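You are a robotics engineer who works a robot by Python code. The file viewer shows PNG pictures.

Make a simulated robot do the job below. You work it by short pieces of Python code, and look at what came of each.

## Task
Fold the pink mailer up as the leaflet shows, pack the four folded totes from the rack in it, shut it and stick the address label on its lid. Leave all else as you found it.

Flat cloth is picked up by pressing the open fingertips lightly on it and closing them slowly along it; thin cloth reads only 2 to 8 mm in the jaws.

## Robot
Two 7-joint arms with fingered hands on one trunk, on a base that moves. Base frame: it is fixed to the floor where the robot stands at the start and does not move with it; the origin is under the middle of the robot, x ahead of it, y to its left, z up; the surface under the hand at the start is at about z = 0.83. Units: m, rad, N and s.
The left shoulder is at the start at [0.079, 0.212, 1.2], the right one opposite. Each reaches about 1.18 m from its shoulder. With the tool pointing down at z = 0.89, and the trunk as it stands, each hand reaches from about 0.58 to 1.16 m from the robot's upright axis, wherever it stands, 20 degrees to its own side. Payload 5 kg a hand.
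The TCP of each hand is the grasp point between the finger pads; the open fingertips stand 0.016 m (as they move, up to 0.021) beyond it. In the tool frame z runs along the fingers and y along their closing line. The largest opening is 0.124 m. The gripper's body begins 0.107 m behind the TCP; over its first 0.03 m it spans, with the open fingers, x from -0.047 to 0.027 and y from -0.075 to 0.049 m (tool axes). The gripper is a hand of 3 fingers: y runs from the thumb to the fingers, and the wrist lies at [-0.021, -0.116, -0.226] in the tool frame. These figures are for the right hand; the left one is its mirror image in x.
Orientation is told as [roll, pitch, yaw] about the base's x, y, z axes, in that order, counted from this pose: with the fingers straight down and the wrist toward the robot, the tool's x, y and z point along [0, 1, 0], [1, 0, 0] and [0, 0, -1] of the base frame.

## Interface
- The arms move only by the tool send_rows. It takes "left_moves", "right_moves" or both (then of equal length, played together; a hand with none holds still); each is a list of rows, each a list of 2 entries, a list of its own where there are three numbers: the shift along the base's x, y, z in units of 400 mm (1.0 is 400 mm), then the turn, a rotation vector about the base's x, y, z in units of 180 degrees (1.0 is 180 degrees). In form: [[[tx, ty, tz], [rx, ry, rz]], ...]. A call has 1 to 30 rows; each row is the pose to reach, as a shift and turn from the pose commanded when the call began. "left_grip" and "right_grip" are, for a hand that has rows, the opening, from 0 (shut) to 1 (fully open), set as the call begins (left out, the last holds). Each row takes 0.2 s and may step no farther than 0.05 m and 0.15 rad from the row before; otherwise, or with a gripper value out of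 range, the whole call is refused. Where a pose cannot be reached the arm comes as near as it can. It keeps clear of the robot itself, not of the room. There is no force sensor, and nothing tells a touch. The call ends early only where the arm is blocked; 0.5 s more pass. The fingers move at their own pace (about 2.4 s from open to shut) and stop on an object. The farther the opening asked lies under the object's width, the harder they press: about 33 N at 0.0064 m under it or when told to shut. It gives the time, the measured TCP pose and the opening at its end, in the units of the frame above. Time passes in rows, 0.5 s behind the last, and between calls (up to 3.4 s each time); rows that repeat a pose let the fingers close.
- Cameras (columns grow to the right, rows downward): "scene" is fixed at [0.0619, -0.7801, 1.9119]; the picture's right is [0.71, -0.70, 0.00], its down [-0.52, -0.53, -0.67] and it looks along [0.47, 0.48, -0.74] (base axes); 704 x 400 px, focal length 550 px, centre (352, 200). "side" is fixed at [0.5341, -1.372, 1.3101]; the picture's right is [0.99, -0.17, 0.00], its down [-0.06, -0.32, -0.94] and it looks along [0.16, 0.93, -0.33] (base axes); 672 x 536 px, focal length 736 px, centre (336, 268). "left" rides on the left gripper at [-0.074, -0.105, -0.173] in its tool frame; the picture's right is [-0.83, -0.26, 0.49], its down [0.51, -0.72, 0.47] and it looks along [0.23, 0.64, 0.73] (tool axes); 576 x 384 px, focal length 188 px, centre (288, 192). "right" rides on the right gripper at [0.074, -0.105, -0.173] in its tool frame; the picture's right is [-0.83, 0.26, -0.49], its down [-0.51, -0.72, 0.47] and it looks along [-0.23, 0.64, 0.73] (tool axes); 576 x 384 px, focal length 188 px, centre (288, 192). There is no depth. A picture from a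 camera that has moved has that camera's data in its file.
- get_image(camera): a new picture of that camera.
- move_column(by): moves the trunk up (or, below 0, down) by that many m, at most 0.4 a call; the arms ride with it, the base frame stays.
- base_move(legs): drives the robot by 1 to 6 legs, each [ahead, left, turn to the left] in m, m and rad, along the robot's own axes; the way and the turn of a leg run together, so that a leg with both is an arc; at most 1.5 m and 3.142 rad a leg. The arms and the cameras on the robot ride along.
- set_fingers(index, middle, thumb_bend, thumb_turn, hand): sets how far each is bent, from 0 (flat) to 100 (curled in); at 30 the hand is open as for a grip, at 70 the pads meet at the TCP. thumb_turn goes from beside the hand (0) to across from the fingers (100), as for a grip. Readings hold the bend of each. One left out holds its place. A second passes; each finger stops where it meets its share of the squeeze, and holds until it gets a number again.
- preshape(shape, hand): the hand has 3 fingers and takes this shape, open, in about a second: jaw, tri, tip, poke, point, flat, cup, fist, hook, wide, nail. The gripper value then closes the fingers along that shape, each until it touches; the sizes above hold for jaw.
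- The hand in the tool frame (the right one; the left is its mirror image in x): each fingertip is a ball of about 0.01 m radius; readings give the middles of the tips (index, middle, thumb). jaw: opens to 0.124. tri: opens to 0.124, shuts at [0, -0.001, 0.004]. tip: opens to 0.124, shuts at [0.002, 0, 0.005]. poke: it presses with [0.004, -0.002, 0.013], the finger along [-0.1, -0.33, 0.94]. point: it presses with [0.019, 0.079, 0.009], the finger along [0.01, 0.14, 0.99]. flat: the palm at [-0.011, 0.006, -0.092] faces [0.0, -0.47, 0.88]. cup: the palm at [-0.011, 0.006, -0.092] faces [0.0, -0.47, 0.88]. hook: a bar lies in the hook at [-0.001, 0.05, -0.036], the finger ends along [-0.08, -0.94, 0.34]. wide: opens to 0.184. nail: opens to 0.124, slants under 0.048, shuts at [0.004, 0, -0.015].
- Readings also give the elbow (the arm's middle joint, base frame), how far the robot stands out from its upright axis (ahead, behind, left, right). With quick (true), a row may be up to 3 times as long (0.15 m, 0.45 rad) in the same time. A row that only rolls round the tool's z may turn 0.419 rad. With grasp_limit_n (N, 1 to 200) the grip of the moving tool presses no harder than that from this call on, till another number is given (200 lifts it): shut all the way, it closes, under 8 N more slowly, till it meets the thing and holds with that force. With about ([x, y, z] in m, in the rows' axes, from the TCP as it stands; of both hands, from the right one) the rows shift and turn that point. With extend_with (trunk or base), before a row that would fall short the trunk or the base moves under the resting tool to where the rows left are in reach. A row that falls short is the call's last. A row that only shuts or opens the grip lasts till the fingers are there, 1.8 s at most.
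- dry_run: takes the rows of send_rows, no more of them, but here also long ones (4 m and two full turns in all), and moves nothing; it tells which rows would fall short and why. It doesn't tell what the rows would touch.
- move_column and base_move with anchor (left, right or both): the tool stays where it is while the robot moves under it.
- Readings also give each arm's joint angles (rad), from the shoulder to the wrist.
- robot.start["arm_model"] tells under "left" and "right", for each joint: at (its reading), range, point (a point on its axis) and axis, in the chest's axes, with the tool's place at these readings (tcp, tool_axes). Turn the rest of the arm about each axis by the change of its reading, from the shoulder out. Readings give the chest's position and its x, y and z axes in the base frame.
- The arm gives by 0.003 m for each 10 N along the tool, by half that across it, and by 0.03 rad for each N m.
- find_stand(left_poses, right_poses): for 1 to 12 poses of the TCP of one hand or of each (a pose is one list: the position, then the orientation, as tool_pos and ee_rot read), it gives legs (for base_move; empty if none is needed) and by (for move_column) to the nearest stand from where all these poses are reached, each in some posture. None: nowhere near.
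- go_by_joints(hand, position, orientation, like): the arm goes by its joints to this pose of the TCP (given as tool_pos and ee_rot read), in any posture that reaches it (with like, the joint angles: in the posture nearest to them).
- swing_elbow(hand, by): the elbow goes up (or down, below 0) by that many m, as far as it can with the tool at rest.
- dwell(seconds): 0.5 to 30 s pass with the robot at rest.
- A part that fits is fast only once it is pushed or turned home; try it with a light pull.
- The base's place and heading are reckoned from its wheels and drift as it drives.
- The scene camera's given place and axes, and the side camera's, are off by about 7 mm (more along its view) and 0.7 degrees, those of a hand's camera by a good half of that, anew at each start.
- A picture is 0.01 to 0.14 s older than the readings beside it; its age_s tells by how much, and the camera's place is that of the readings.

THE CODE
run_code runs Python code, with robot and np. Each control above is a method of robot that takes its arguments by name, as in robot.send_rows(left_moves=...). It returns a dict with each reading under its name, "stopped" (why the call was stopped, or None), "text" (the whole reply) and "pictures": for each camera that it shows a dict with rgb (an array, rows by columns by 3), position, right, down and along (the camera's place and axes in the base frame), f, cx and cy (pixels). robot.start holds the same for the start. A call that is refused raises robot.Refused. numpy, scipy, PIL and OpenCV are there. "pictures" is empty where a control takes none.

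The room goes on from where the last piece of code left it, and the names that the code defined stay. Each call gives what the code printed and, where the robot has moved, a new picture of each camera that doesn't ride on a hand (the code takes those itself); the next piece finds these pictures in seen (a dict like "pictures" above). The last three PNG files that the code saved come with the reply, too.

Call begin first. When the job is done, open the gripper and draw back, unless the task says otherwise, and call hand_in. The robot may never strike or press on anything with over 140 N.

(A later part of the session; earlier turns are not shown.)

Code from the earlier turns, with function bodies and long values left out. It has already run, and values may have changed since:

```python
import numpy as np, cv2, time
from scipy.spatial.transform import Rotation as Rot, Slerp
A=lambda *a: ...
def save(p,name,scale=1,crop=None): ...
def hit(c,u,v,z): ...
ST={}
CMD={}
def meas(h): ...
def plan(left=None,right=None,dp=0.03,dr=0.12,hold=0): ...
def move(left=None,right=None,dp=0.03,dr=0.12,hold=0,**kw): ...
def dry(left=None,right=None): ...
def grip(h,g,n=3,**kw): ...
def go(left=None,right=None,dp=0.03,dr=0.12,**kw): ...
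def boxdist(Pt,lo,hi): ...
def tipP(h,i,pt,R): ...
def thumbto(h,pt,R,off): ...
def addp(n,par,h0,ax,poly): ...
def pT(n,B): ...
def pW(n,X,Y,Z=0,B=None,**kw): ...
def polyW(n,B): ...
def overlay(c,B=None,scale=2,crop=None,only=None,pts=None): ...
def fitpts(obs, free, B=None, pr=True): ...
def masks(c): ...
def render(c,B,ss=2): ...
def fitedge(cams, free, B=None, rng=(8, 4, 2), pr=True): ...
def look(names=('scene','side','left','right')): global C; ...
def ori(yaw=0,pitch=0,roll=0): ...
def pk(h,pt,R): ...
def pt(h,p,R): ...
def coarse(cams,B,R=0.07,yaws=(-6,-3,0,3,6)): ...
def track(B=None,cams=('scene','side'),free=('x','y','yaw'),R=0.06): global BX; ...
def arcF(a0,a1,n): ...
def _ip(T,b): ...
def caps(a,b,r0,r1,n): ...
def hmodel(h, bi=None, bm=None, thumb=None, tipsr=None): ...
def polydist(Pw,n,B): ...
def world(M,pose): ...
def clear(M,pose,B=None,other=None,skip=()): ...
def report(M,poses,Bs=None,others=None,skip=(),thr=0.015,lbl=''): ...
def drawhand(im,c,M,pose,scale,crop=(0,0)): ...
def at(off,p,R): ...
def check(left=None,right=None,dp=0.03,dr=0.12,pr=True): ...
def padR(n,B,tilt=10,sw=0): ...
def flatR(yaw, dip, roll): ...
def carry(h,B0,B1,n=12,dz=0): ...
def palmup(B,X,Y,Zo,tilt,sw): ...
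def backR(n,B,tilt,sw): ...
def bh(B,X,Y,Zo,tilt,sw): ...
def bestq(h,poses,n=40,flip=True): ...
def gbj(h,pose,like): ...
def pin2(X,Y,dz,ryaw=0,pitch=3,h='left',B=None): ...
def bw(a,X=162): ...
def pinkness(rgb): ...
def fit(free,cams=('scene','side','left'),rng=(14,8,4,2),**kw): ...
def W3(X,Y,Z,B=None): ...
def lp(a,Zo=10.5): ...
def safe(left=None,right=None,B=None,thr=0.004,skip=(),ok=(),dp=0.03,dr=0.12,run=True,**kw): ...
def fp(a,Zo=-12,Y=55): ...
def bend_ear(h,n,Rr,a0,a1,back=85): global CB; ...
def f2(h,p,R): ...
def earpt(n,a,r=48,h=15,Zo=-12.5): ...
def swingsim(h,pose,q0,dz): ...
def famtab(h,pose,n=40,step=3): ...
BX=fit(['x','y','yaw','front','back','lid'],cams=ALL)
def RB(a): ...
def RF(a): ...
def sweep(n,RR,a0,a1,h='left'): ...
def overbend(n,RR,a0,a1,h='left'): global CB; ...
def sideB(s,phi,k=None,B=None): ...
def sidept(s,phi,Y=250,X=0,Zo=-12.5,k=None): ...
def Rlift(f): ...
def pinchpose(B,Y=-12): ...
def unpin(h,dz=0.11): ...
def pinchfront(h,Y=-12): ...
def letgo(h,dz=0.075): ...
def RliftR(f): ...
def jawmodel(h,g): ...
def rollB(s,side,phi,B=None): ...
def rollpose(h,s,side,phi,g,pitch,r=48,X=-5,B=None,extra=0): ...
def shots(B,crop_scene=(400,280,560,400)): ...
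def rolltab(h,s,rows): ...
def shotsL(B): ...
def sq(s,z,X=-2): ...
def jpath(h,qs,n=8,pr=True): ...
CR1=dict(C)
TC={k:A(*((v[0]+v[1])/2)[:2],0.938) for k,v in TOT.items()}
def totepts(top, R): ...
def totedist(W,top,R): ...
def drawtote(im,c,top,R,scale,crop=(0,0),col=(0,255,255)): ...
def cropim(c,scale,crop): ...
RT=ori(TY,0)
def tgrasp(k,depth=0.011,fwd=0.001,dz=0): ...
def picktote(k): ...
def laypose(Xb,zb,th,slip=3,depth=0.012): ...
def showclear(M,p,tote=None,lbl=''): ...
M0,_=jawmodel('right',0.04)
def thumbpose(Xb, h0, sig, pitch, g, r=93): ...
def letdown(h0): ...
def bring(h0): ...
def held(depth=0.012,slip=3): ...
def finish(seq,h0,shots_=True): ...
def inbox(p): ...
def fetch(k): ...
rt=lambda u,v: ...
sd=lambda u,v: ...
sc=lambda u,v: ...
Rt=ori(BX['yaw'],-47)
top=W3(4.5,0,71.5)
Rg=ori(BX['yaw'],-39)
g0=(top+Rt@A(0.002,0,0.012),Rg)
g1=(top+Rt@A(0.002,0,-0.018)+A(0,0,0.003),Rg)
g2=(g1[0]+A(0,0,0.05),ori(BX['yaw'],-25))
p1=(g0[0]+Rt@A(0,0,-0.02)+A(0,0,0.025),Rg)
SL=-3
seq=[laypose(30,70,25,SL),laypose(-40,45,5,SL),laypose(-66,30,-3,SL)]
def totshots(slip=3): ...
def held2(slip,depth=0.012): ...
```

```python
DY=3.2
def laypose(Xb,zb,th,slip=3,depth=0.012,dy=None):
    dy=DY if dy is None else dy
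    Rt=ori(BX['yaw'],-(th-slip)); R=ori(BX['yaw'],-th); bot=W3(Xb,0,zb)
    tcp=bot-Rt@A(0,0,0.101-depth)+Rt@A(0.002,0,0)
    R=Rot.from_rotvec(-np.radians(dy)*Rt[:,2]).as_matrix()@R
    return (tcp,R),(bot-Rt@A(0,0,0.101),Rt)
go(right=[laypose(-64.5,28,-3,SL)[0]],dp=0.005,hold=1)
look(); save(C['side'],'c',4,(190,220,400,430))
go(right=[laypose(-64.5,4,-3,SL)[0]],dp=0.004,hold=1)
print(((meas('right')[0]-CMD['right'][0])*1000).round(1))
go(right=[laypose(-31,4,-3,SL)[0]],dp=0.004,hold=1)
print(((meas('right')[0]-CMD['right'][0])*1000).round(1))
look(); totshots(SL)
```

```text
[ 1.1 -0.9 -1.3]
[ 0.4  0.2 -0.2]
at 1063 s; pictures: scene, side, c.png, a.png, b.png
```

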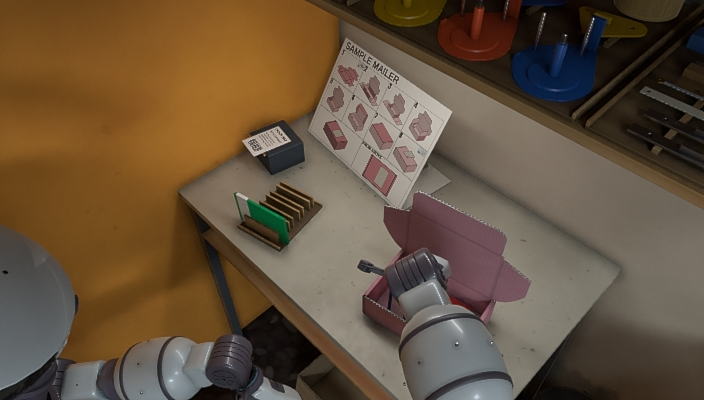

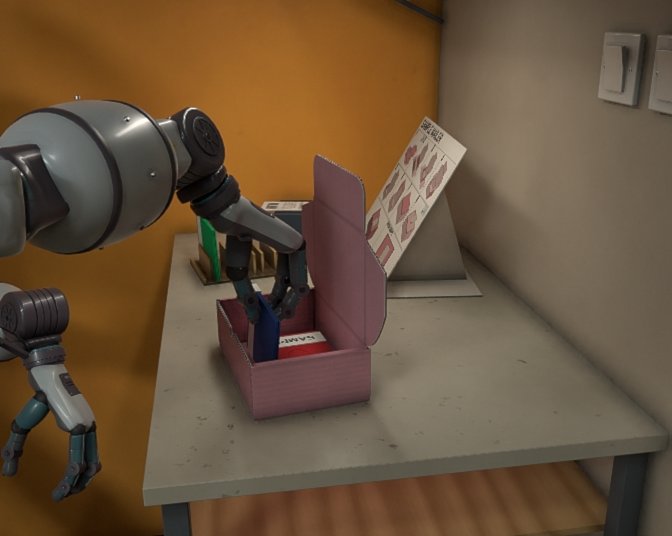

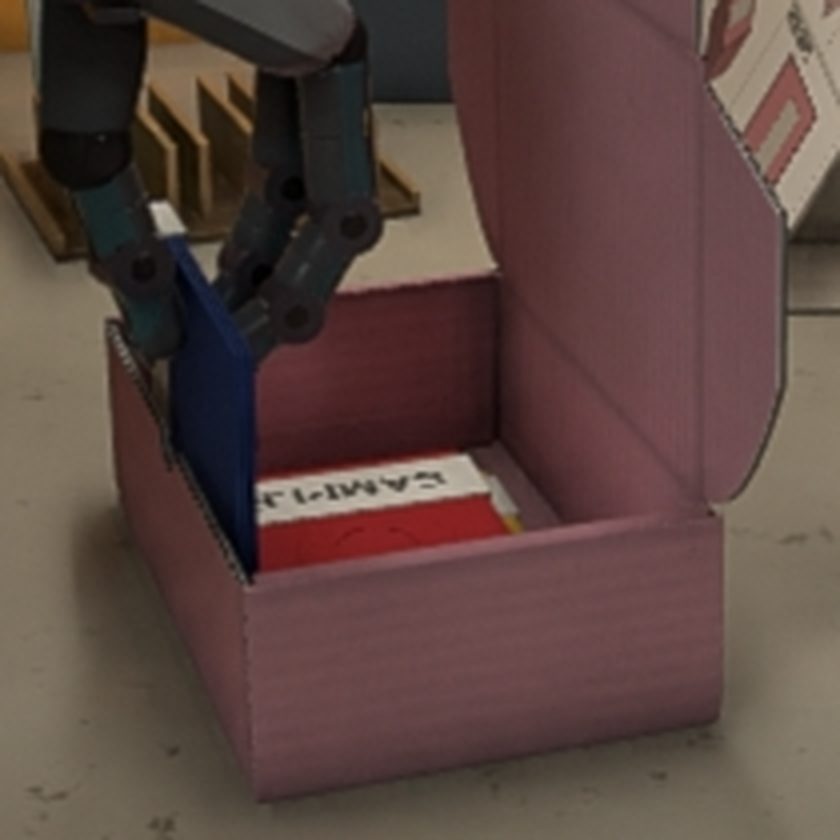

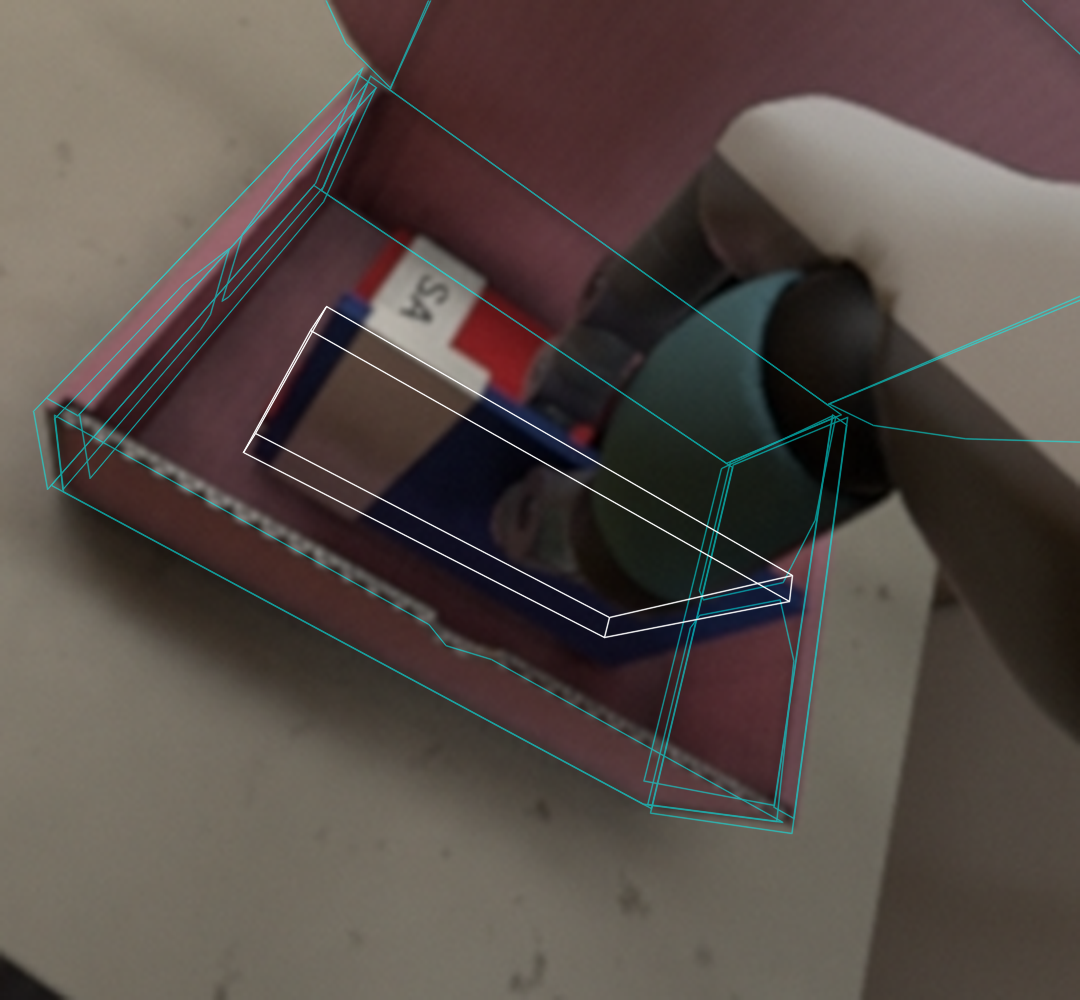

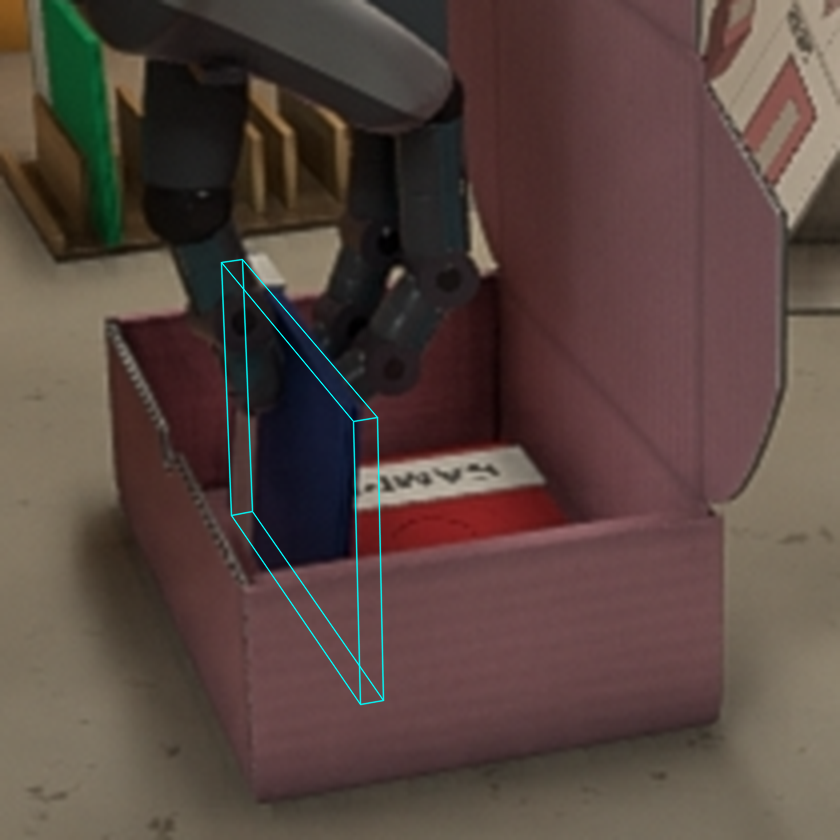

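```python
DY=4.5; SL=2
seq=[laypose(-42,6,2,SL),laypose(-40,40,5,SL),laypose(30,50,27,SL)]
for p,t in seq: showclear(M0,p,t)
go(right=[p for p,t in seq],dp=0.008,dr=0.07,hold=1)
look()
def held2(slip,depth=0.012):
    p,R=meas('right'); R=Rot.from_rotvec(np.radians(DY)*R[:,2]).as_matrix()@R; Rt=Rot.from_rotvec(np.radians(slip)*R[:,0]).as_matrix()@R; return (p-Rt@A(0.002,0,depth),Rt)
totshots(SL)
Xb=69
def letdown(h0,g=0.26):
    return [thumbpose(Xb,h0,sig,pit,g,r) for sig,pit,r in ((45,-40,88),(40,-36,93),(35,-30,98),(33,-24,108),(35,-20,120))]
for h0 in (16,24):
    p,t=laypose(Xb,h0+4,43,SL); showclear(M0,p,t,'lay'); showclear(jawmodel('right',0.26)[0],p,t,' open')
    for p,t,M in letdown(h0): showclear(M,p,t,'down')
```

```text
tcp [-42.   2.  95.] front 19(ttip) | tote thumb -3 fingers -3
 tcp [-45.   2. 129.]  | tote thumb -3 fingers -3
 tcp [ -8.   2. 131.]  | tote thumb -3 fingers -3
lay tcp [11.  2. 87.] front 22(t1) | tote thumb -3 fingers -3
 open tcp [11.  2. 87.] front 18(t1); lid 26(m2) | tote thumb 11 fingers 11
down tcp [16. -0. 91.] lid 20(m2); front 28(t1) | tote thumb -2 fingers 24
down tcp [ 9. -0. 87.] lid 25(m2); front 25(t1) | tote thumb -2 fingers 23
down tcp [ 2. -0. 80.] front 25(t1); lid 28(m2) | tote thumb -1 fingers 19
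down tcp [-6. -0. 80.] front 25(t2) | tote thumb 1 fingers 15
down tcp [-13.  -0.  89.] front 27(t2) | tote thumb 10 fingers 14
lay tcp [11.  2. 95.] front 28(t1) | tote thumb -3 fingers -3
 open tcp [11.  2. 95.] front 25(t1); lid 26(m2) | tote thumb 11 fingers 11
down tcp [16. -0. 99.] lid 20(m2) | tote thumb -2 fingers 24
down tcp [ 9. -0. 95.] lid 25(m2) | tote thumb -2 fingers 23
down tcp [ 2. -0. 88.] lid 28(m2) | tote thumb -1 fingers 19
down tcp [-6. -0. 88.]  | tote thumb 1 fingers 15
down tcp [-13.  -0.  97.]  | tote thumb 10 fingers 14
at 1066 s; pictures: scene, side, a.png, b.png
```

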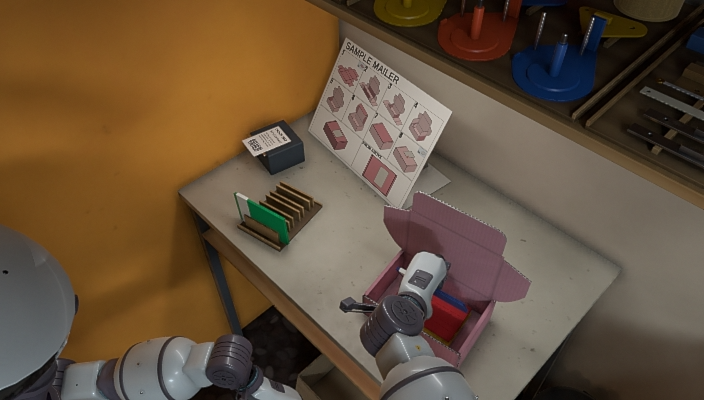

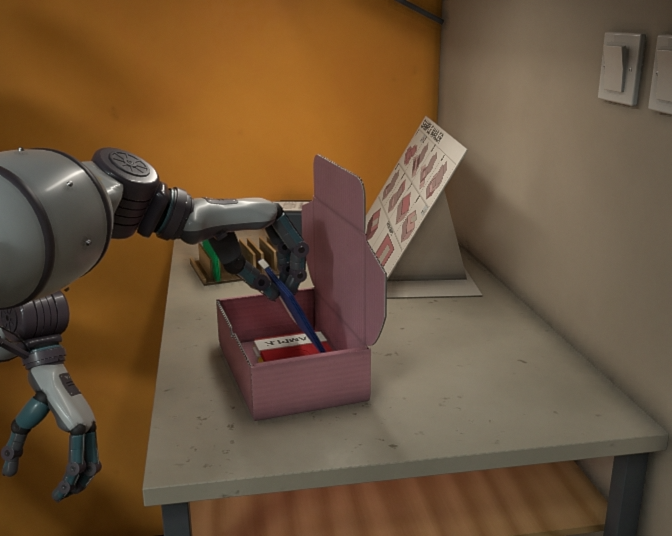

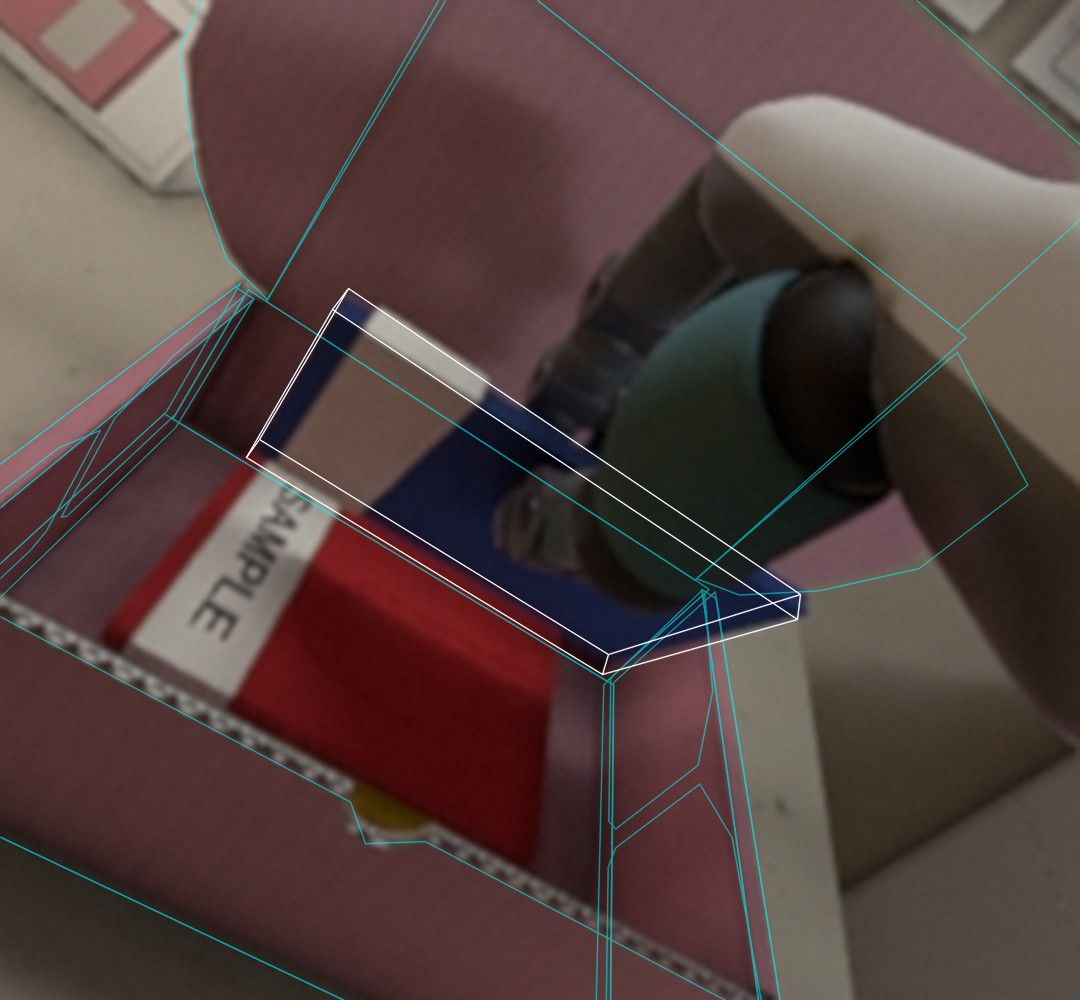

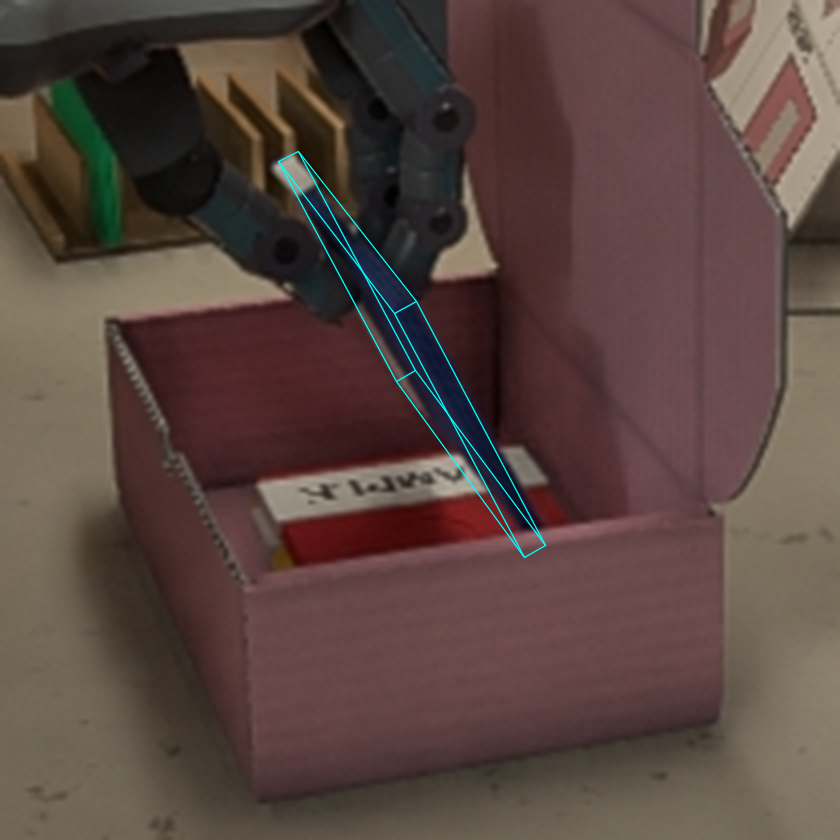

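```python
Xb=67
def finish2(h0,SL):
    go(right=[laypose(Xb-6,h0+16,38,SL)[0],laypose(Xb,h0+3.5,44,SL)[0]],dp=0.006,dr=0.07,hold=1)
    grip('right',0.26,grasp_limit_n=200)
    go(right=[p for p,t,M in letdown(h0)[1:]],dp=0.004,dr=0.05,hold=2)
    go(right=[(W3(-25,0,135),ori(BX['yaw'],-8))],dp=0.012,hold=1)
    look(); save(overlay(C['right'],BX,scale=4,crop=(130,110,400,360)),'a'); save(C['side'],'b',4,(190,220,400,430))
finish2(16,SL)
```

```text
at 1075 s; pictures: scene, side, a.png, b.png
```

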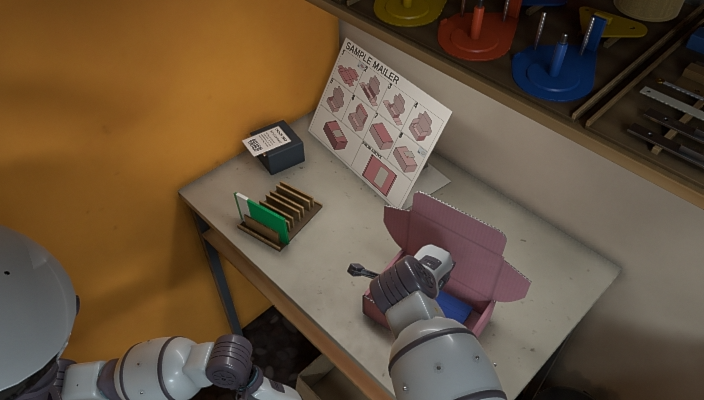

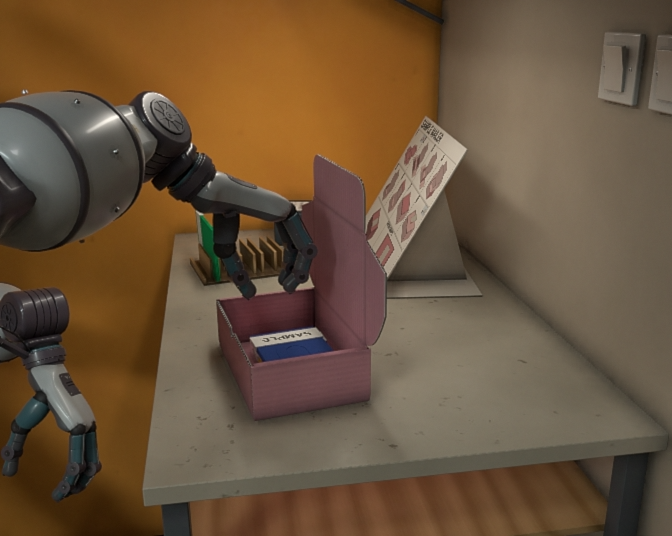

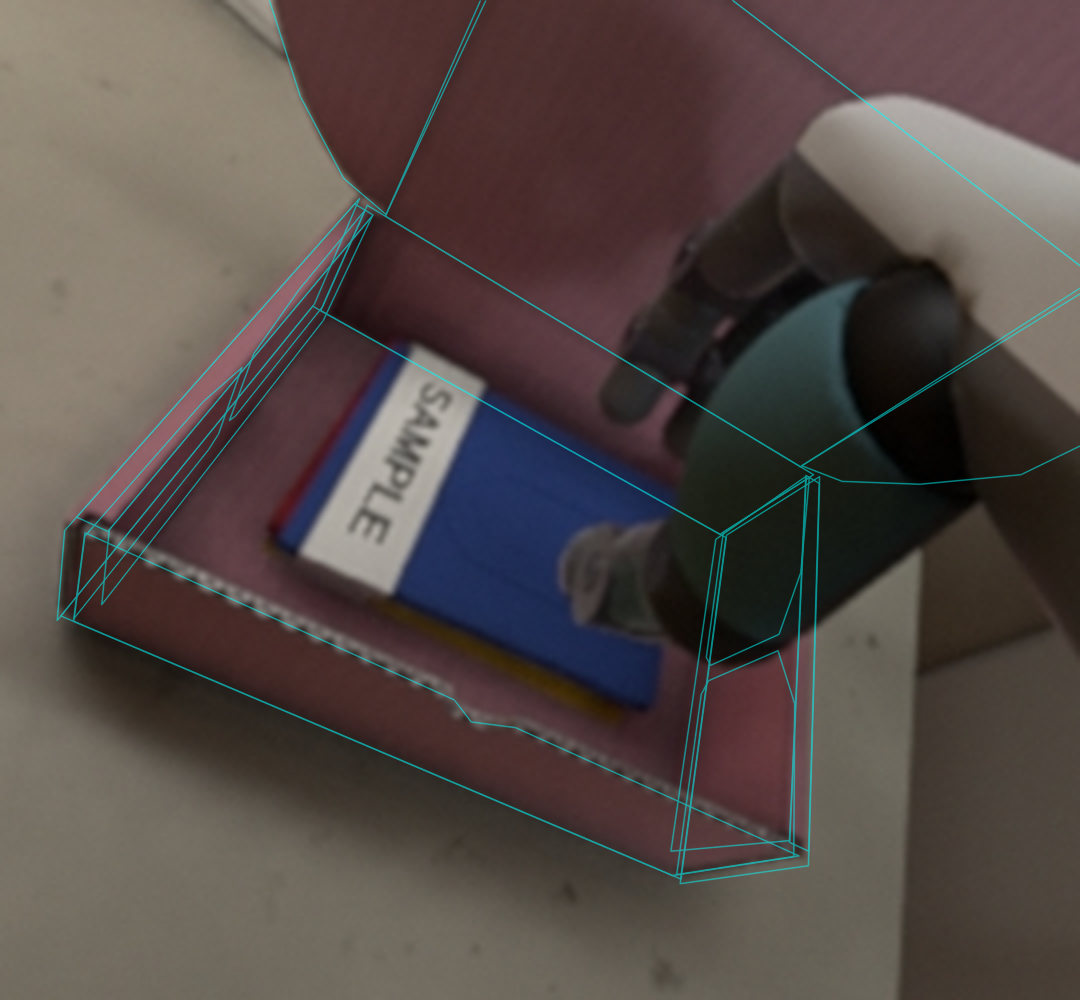

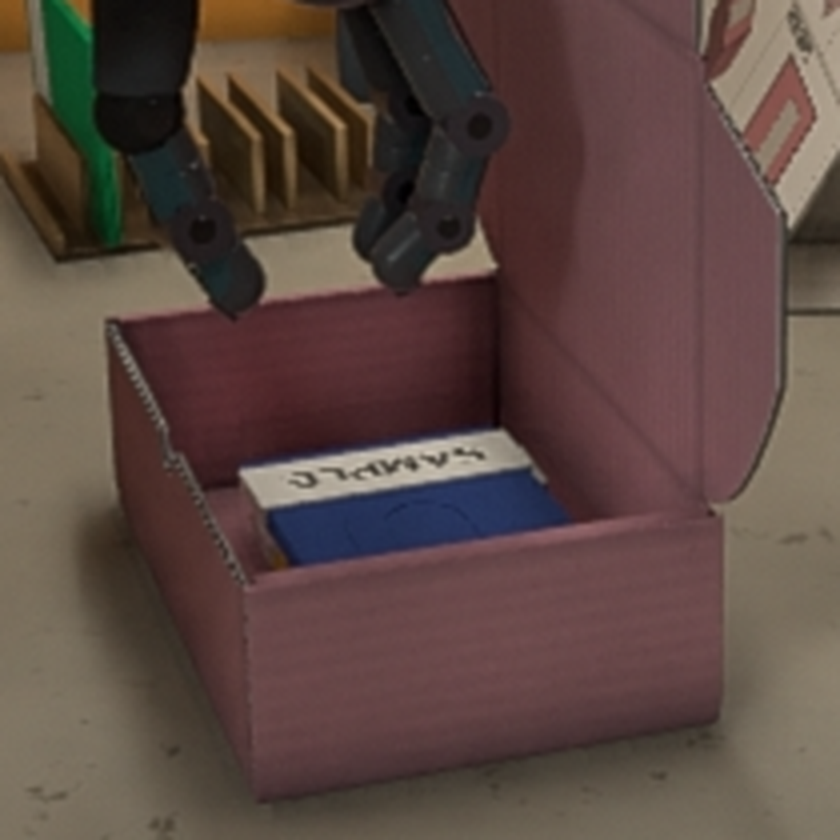

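```python
for u,v in ((397,345),(280,545),(652,705)): print(inbox(hit(C['right'],130+u/4,110+v/4,0.856)))
TC['green']=TC['green']+RT@A(0,-0.002,0)
fetch('green')
picktote('green')
DY=1; SL=2
go(right=[(A(0.57,-0.15,1.055),RT),laypose(-10,125,3,SL)[0]],dp=0.025)
go(right=[laypose(8,95,10,SL)[0],laypose(30,58,27,SL)[0]],dp=0.012,dr=0.07,hold=1)
look(); totshots(SL)
```

```text
[61.9 77.3 24. ]
[-37.8  73.9  24. ]
[-31.7 -79.8  24. ]
[[0.0091, 0.021, 0.005], [-0.0161, 0.0214, 0.0055], [0.0003, -0.0217, 0.003]]
green gap 0.0048 [ 0.0098  0.0101 -0.0133] [ 1.4 -2.2 -0.8]
gap 0.0048
at 1093 s; pictures: scene, side, c.png, a.png, b.png
```

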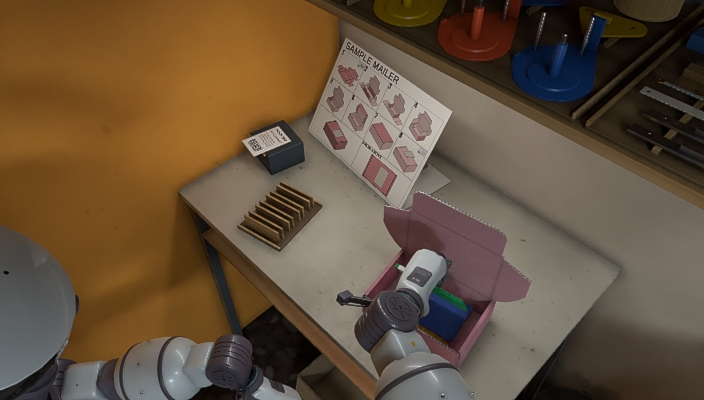

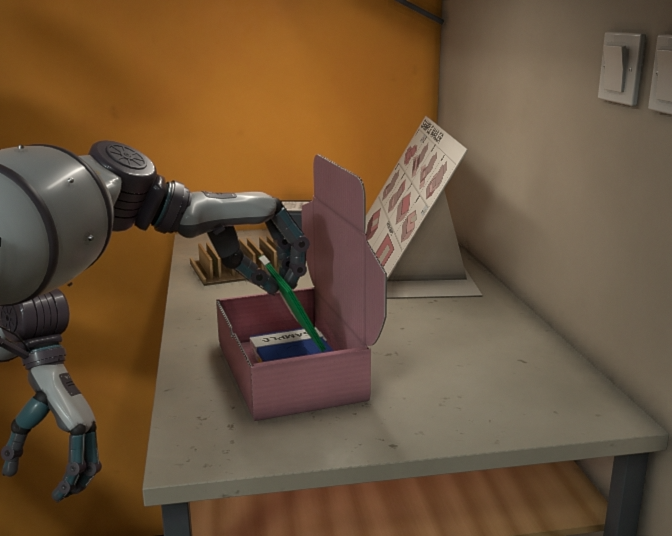

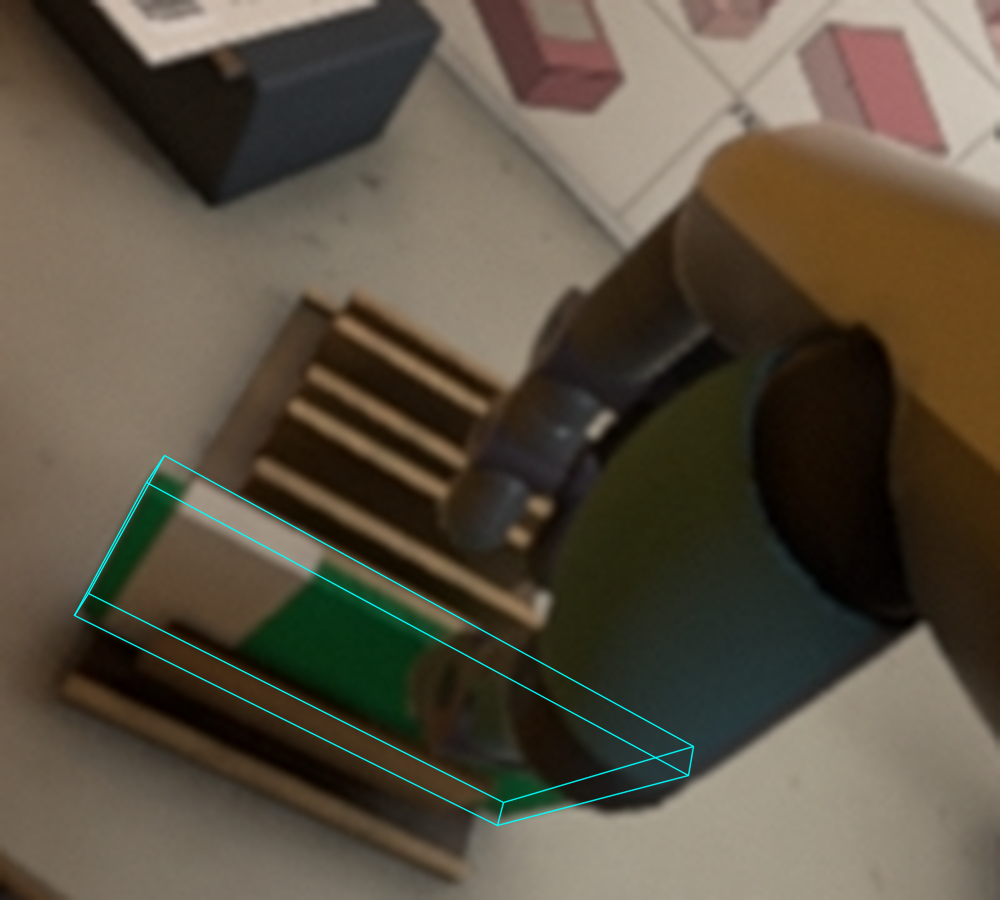

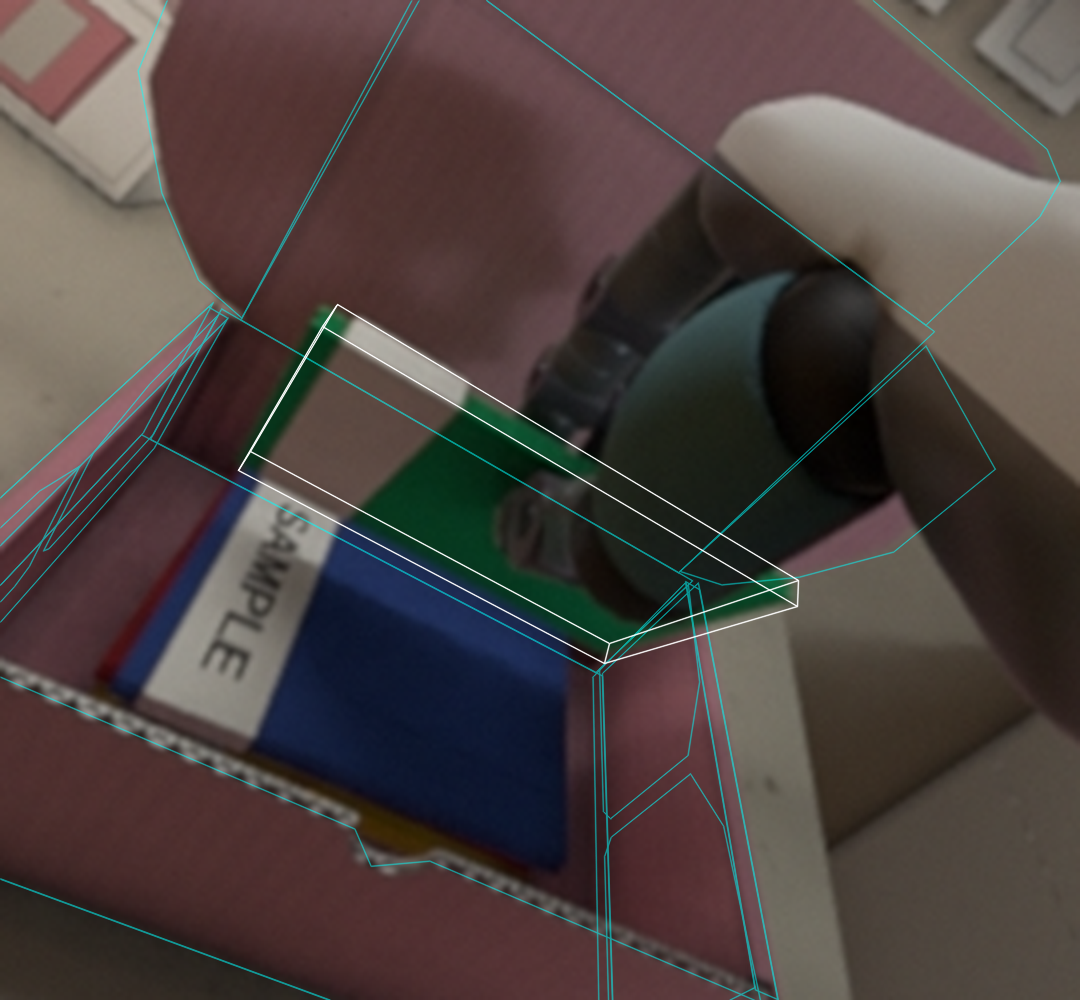

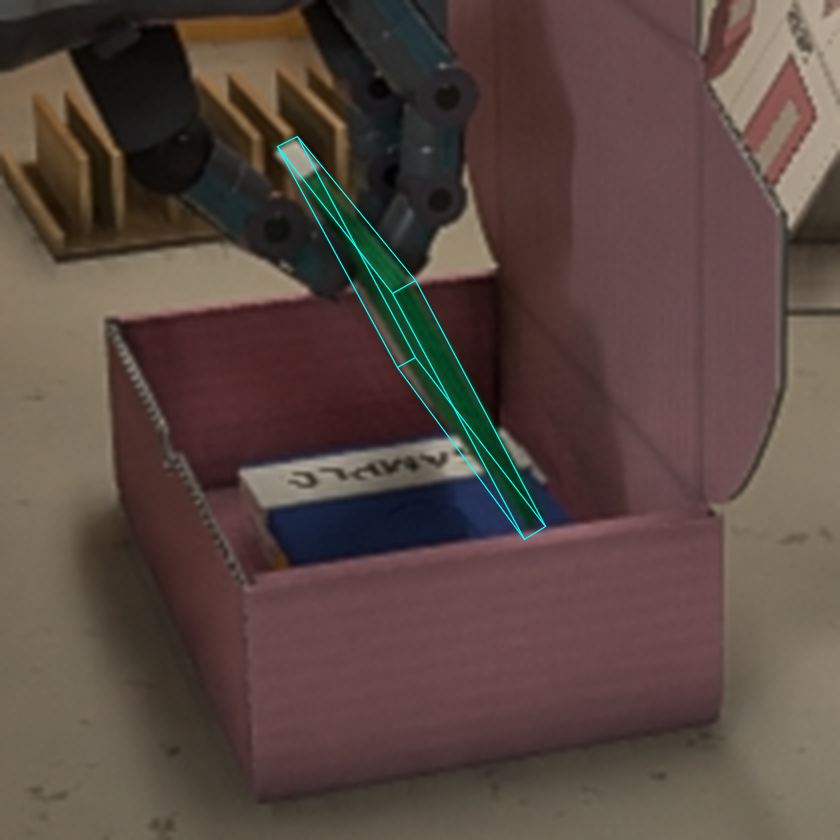

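```python
Xb=61
finish2(24,SL)
go(right=[(W3(-90,-120,170),ori(BX['yaw']+10,0))],dp=0.025,hold=1)
look(); save(C['right'],'c',4,(100,80,350,300))
```

```text
at 1103 s; pictures: scene, side, a.png, b.png, c.png
```

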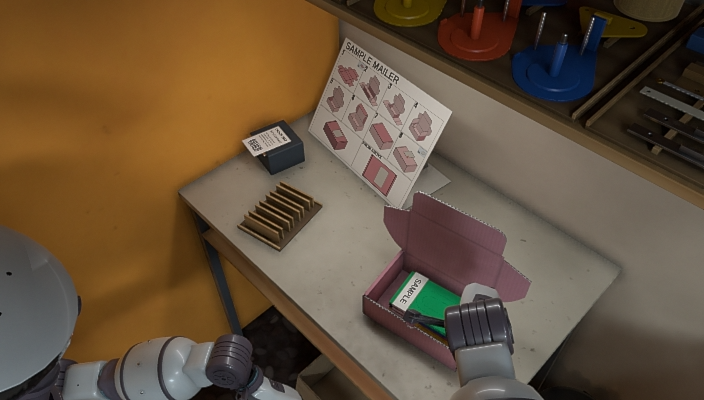

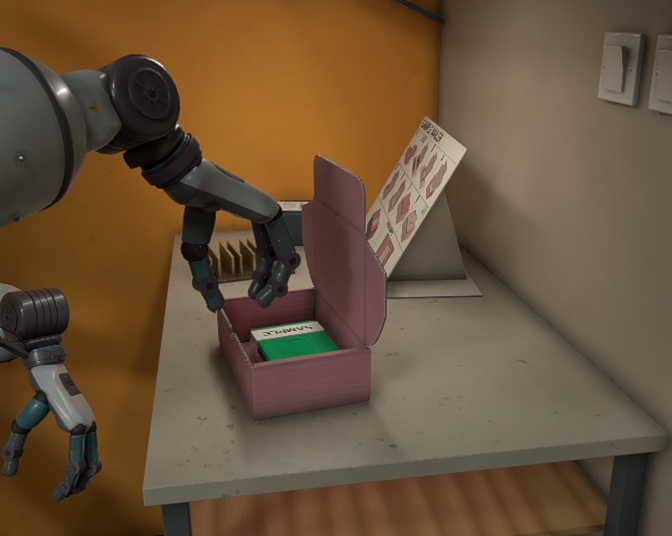

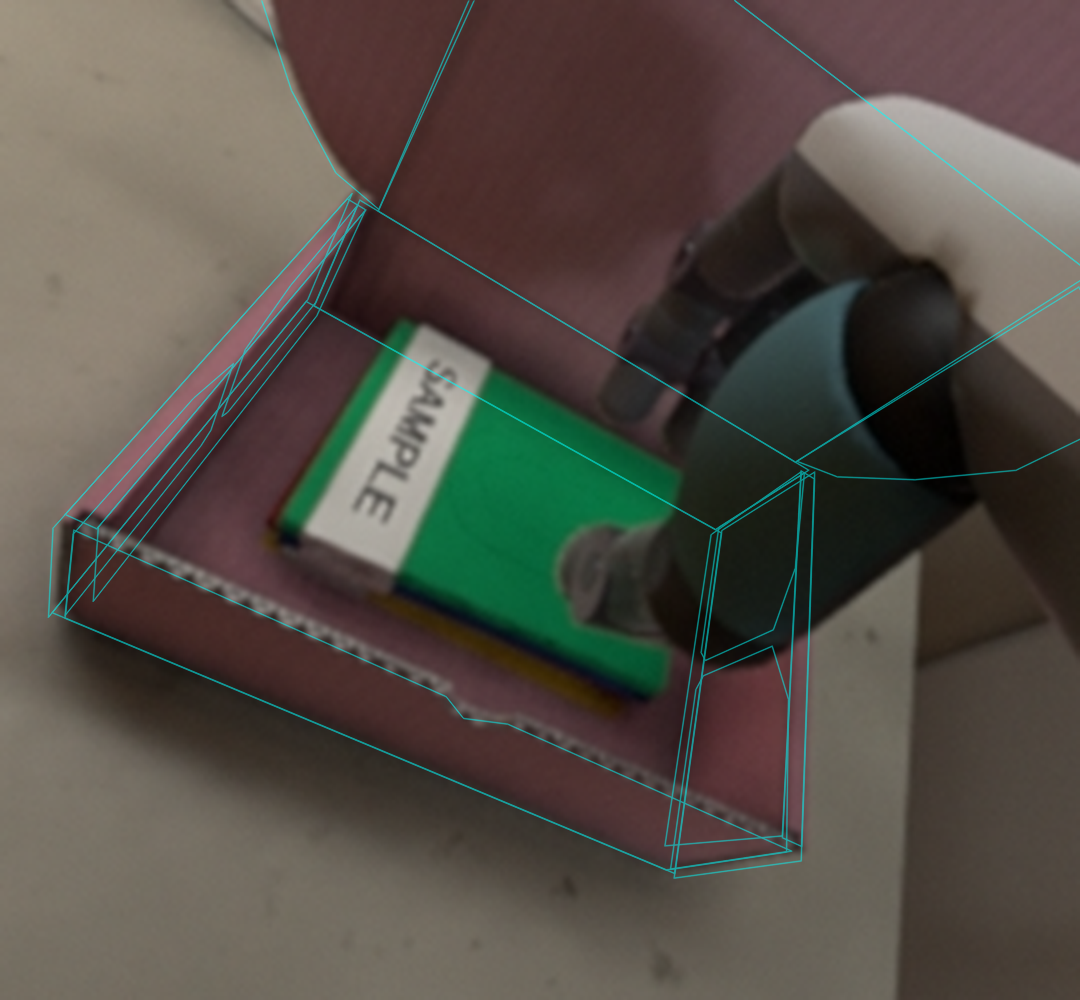

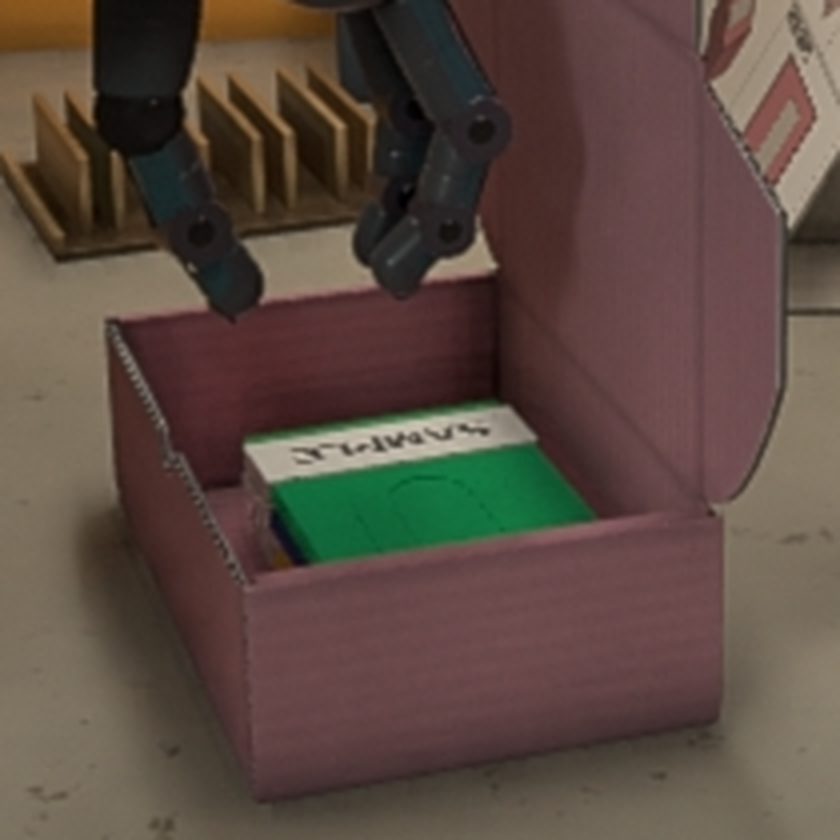

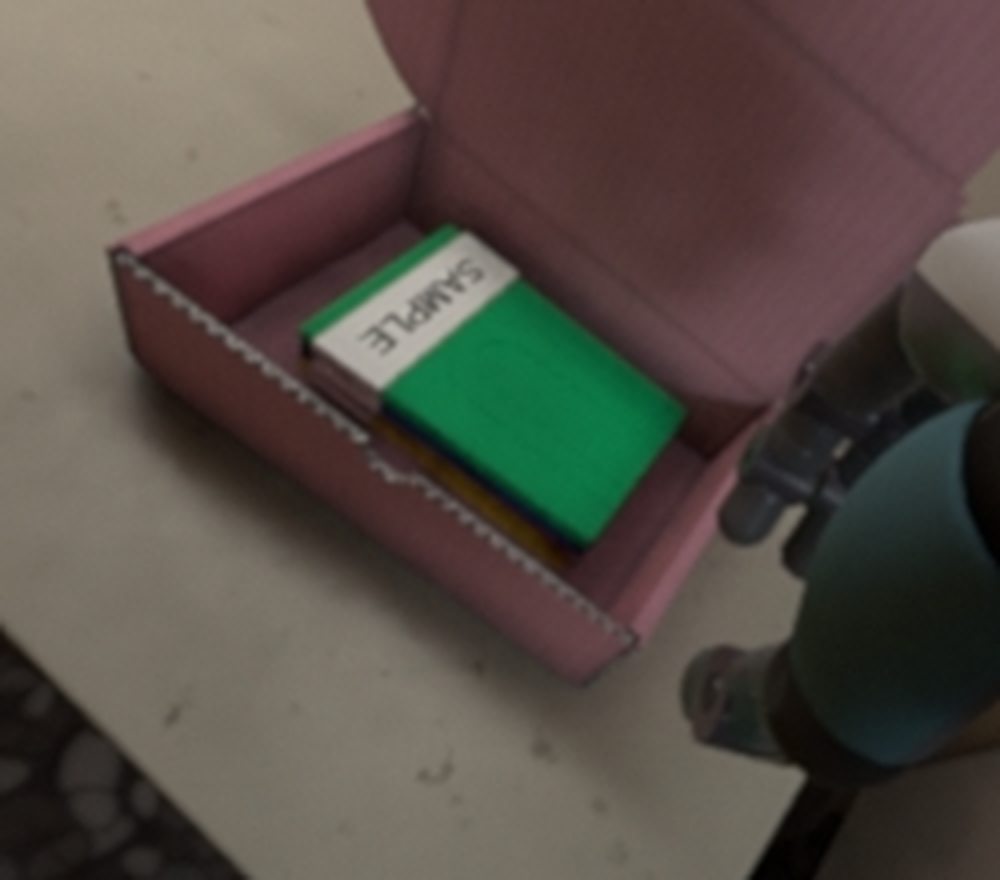

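```python
B=fit(['x','y','yaw','lid','tuck'],cams=('scene','side','right'),rng=(6,3,2))
BX.update({k:B[k] for k in ('x','y','yaw')})
def tuckpose(lam,tau,pitch,r=47,Y=0):
    b=dict(BX,lid=lam,tuck=tau); R=ori(BX['yaw'],pitch); return at(A(-0.002,0,0.004),pW('tuck',299+r,Y,-1,b),R),b
TS=[(1,0,-15),(8,8,-35),(12,18,-48),(13,30,-55),(13,45,-62),(13,60,-70),(12,75,-77),(12,88,-83),(12,100,-88)]
ps=[]
for lam,tau,pit in TS:
    p,b=tuckpose(lam,tau,pit); ps.append(p); c=clear(jawmodel('right',0.0)[0],p,b,(hmodel('left'),meas('left')),skip=('itip','mtip','ttip'))
    print(lam,tau,pit,inbox(p[0]),'; '.join('%s %.0f(%s)'%(n,d*1000,l) for n,(d,l) in sorted(c.items(),key=lambda t:t[1][0]) if d<0.05))
pre=[(ps[0][0]+A(-0.10,-0.08,0.03),ps[0][1]),(ps[0][0]+A(-0.06,0,0.05),ps[0][1]),(ps[0][0]+A(0,0,0.05),ps[0][1]),ps[0]]
report(jawmodel('right',0.3)[0],plan(None,pre,0.012,0.08)['right'],BX,thr=0.06)
print(check(right=pre+ps)); print(dry(right=pre+ps)['text'][:300])
save(CR1['right'],'a',5,(205,5,405,200))
```

```text
{'x': 0.6248, 'y': -0.4312, 'yaw': 8.7711, 'lid': 0.7617, 'tuck': 3.5009} n 588 med 0.53
1 0 -15 [ 73.    2.  273.4] tuck 4(i3); lid 47(t3)
8 8 -35 [ 41.5   2.  269.8] tuck 3(i3); lid 46(t3)
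12 18 -48 [ 19.9   2.  263.1] tuck 3(i3); lid 46(t3)
13 30 -55 [  8.4   2.  256. ] tuck 4(t3); lid 48(m3)
13 45 -62 [  0.1   2.  246.3] tuck 3(t3); lid 46(m3)
13 60 -70 [ -5.4   2.  234.7] tuck 1(t3); lid 44(m3)
12 75 -77 [ -5.3   2.  223.6] tuck -1(t3); lid 43(m3)
12 88 -83 [ -4.9   2.  212.6] tuck -3(t3); lid 41(m3)
12 100 -88 [ -2.4   2.  202.7] tuck -5(t3); lid 39(m3)
 tuck 16(ttip@28); lid 38(ttip@30); shelf 56(wrist@25)
right maxerr 0.0000 qend [ 1.46  0.93 -1.42  2.02 -1.27 -1.18  2.1 ] margin [0.75 1.2  1.11 0.29 1.59 0.75 0.91] 
   elbow min [ 0.13 -0.92  1.01] max [ 0.27 -0.81  1.24] wrist end [ 0.4  -0.49  0.93] rack 0.343 table 0.020 shelf 0.026
   counter 0.202
True
every row is in reach
right fingertips at the last pose, as now bent (base frame): [[0.628, -0.42, 1.059], [0.631, -0.444, 1.06], [0.625, -0.43, 1.007]]
at 1103 s; pictures: scene, side, a.png
```

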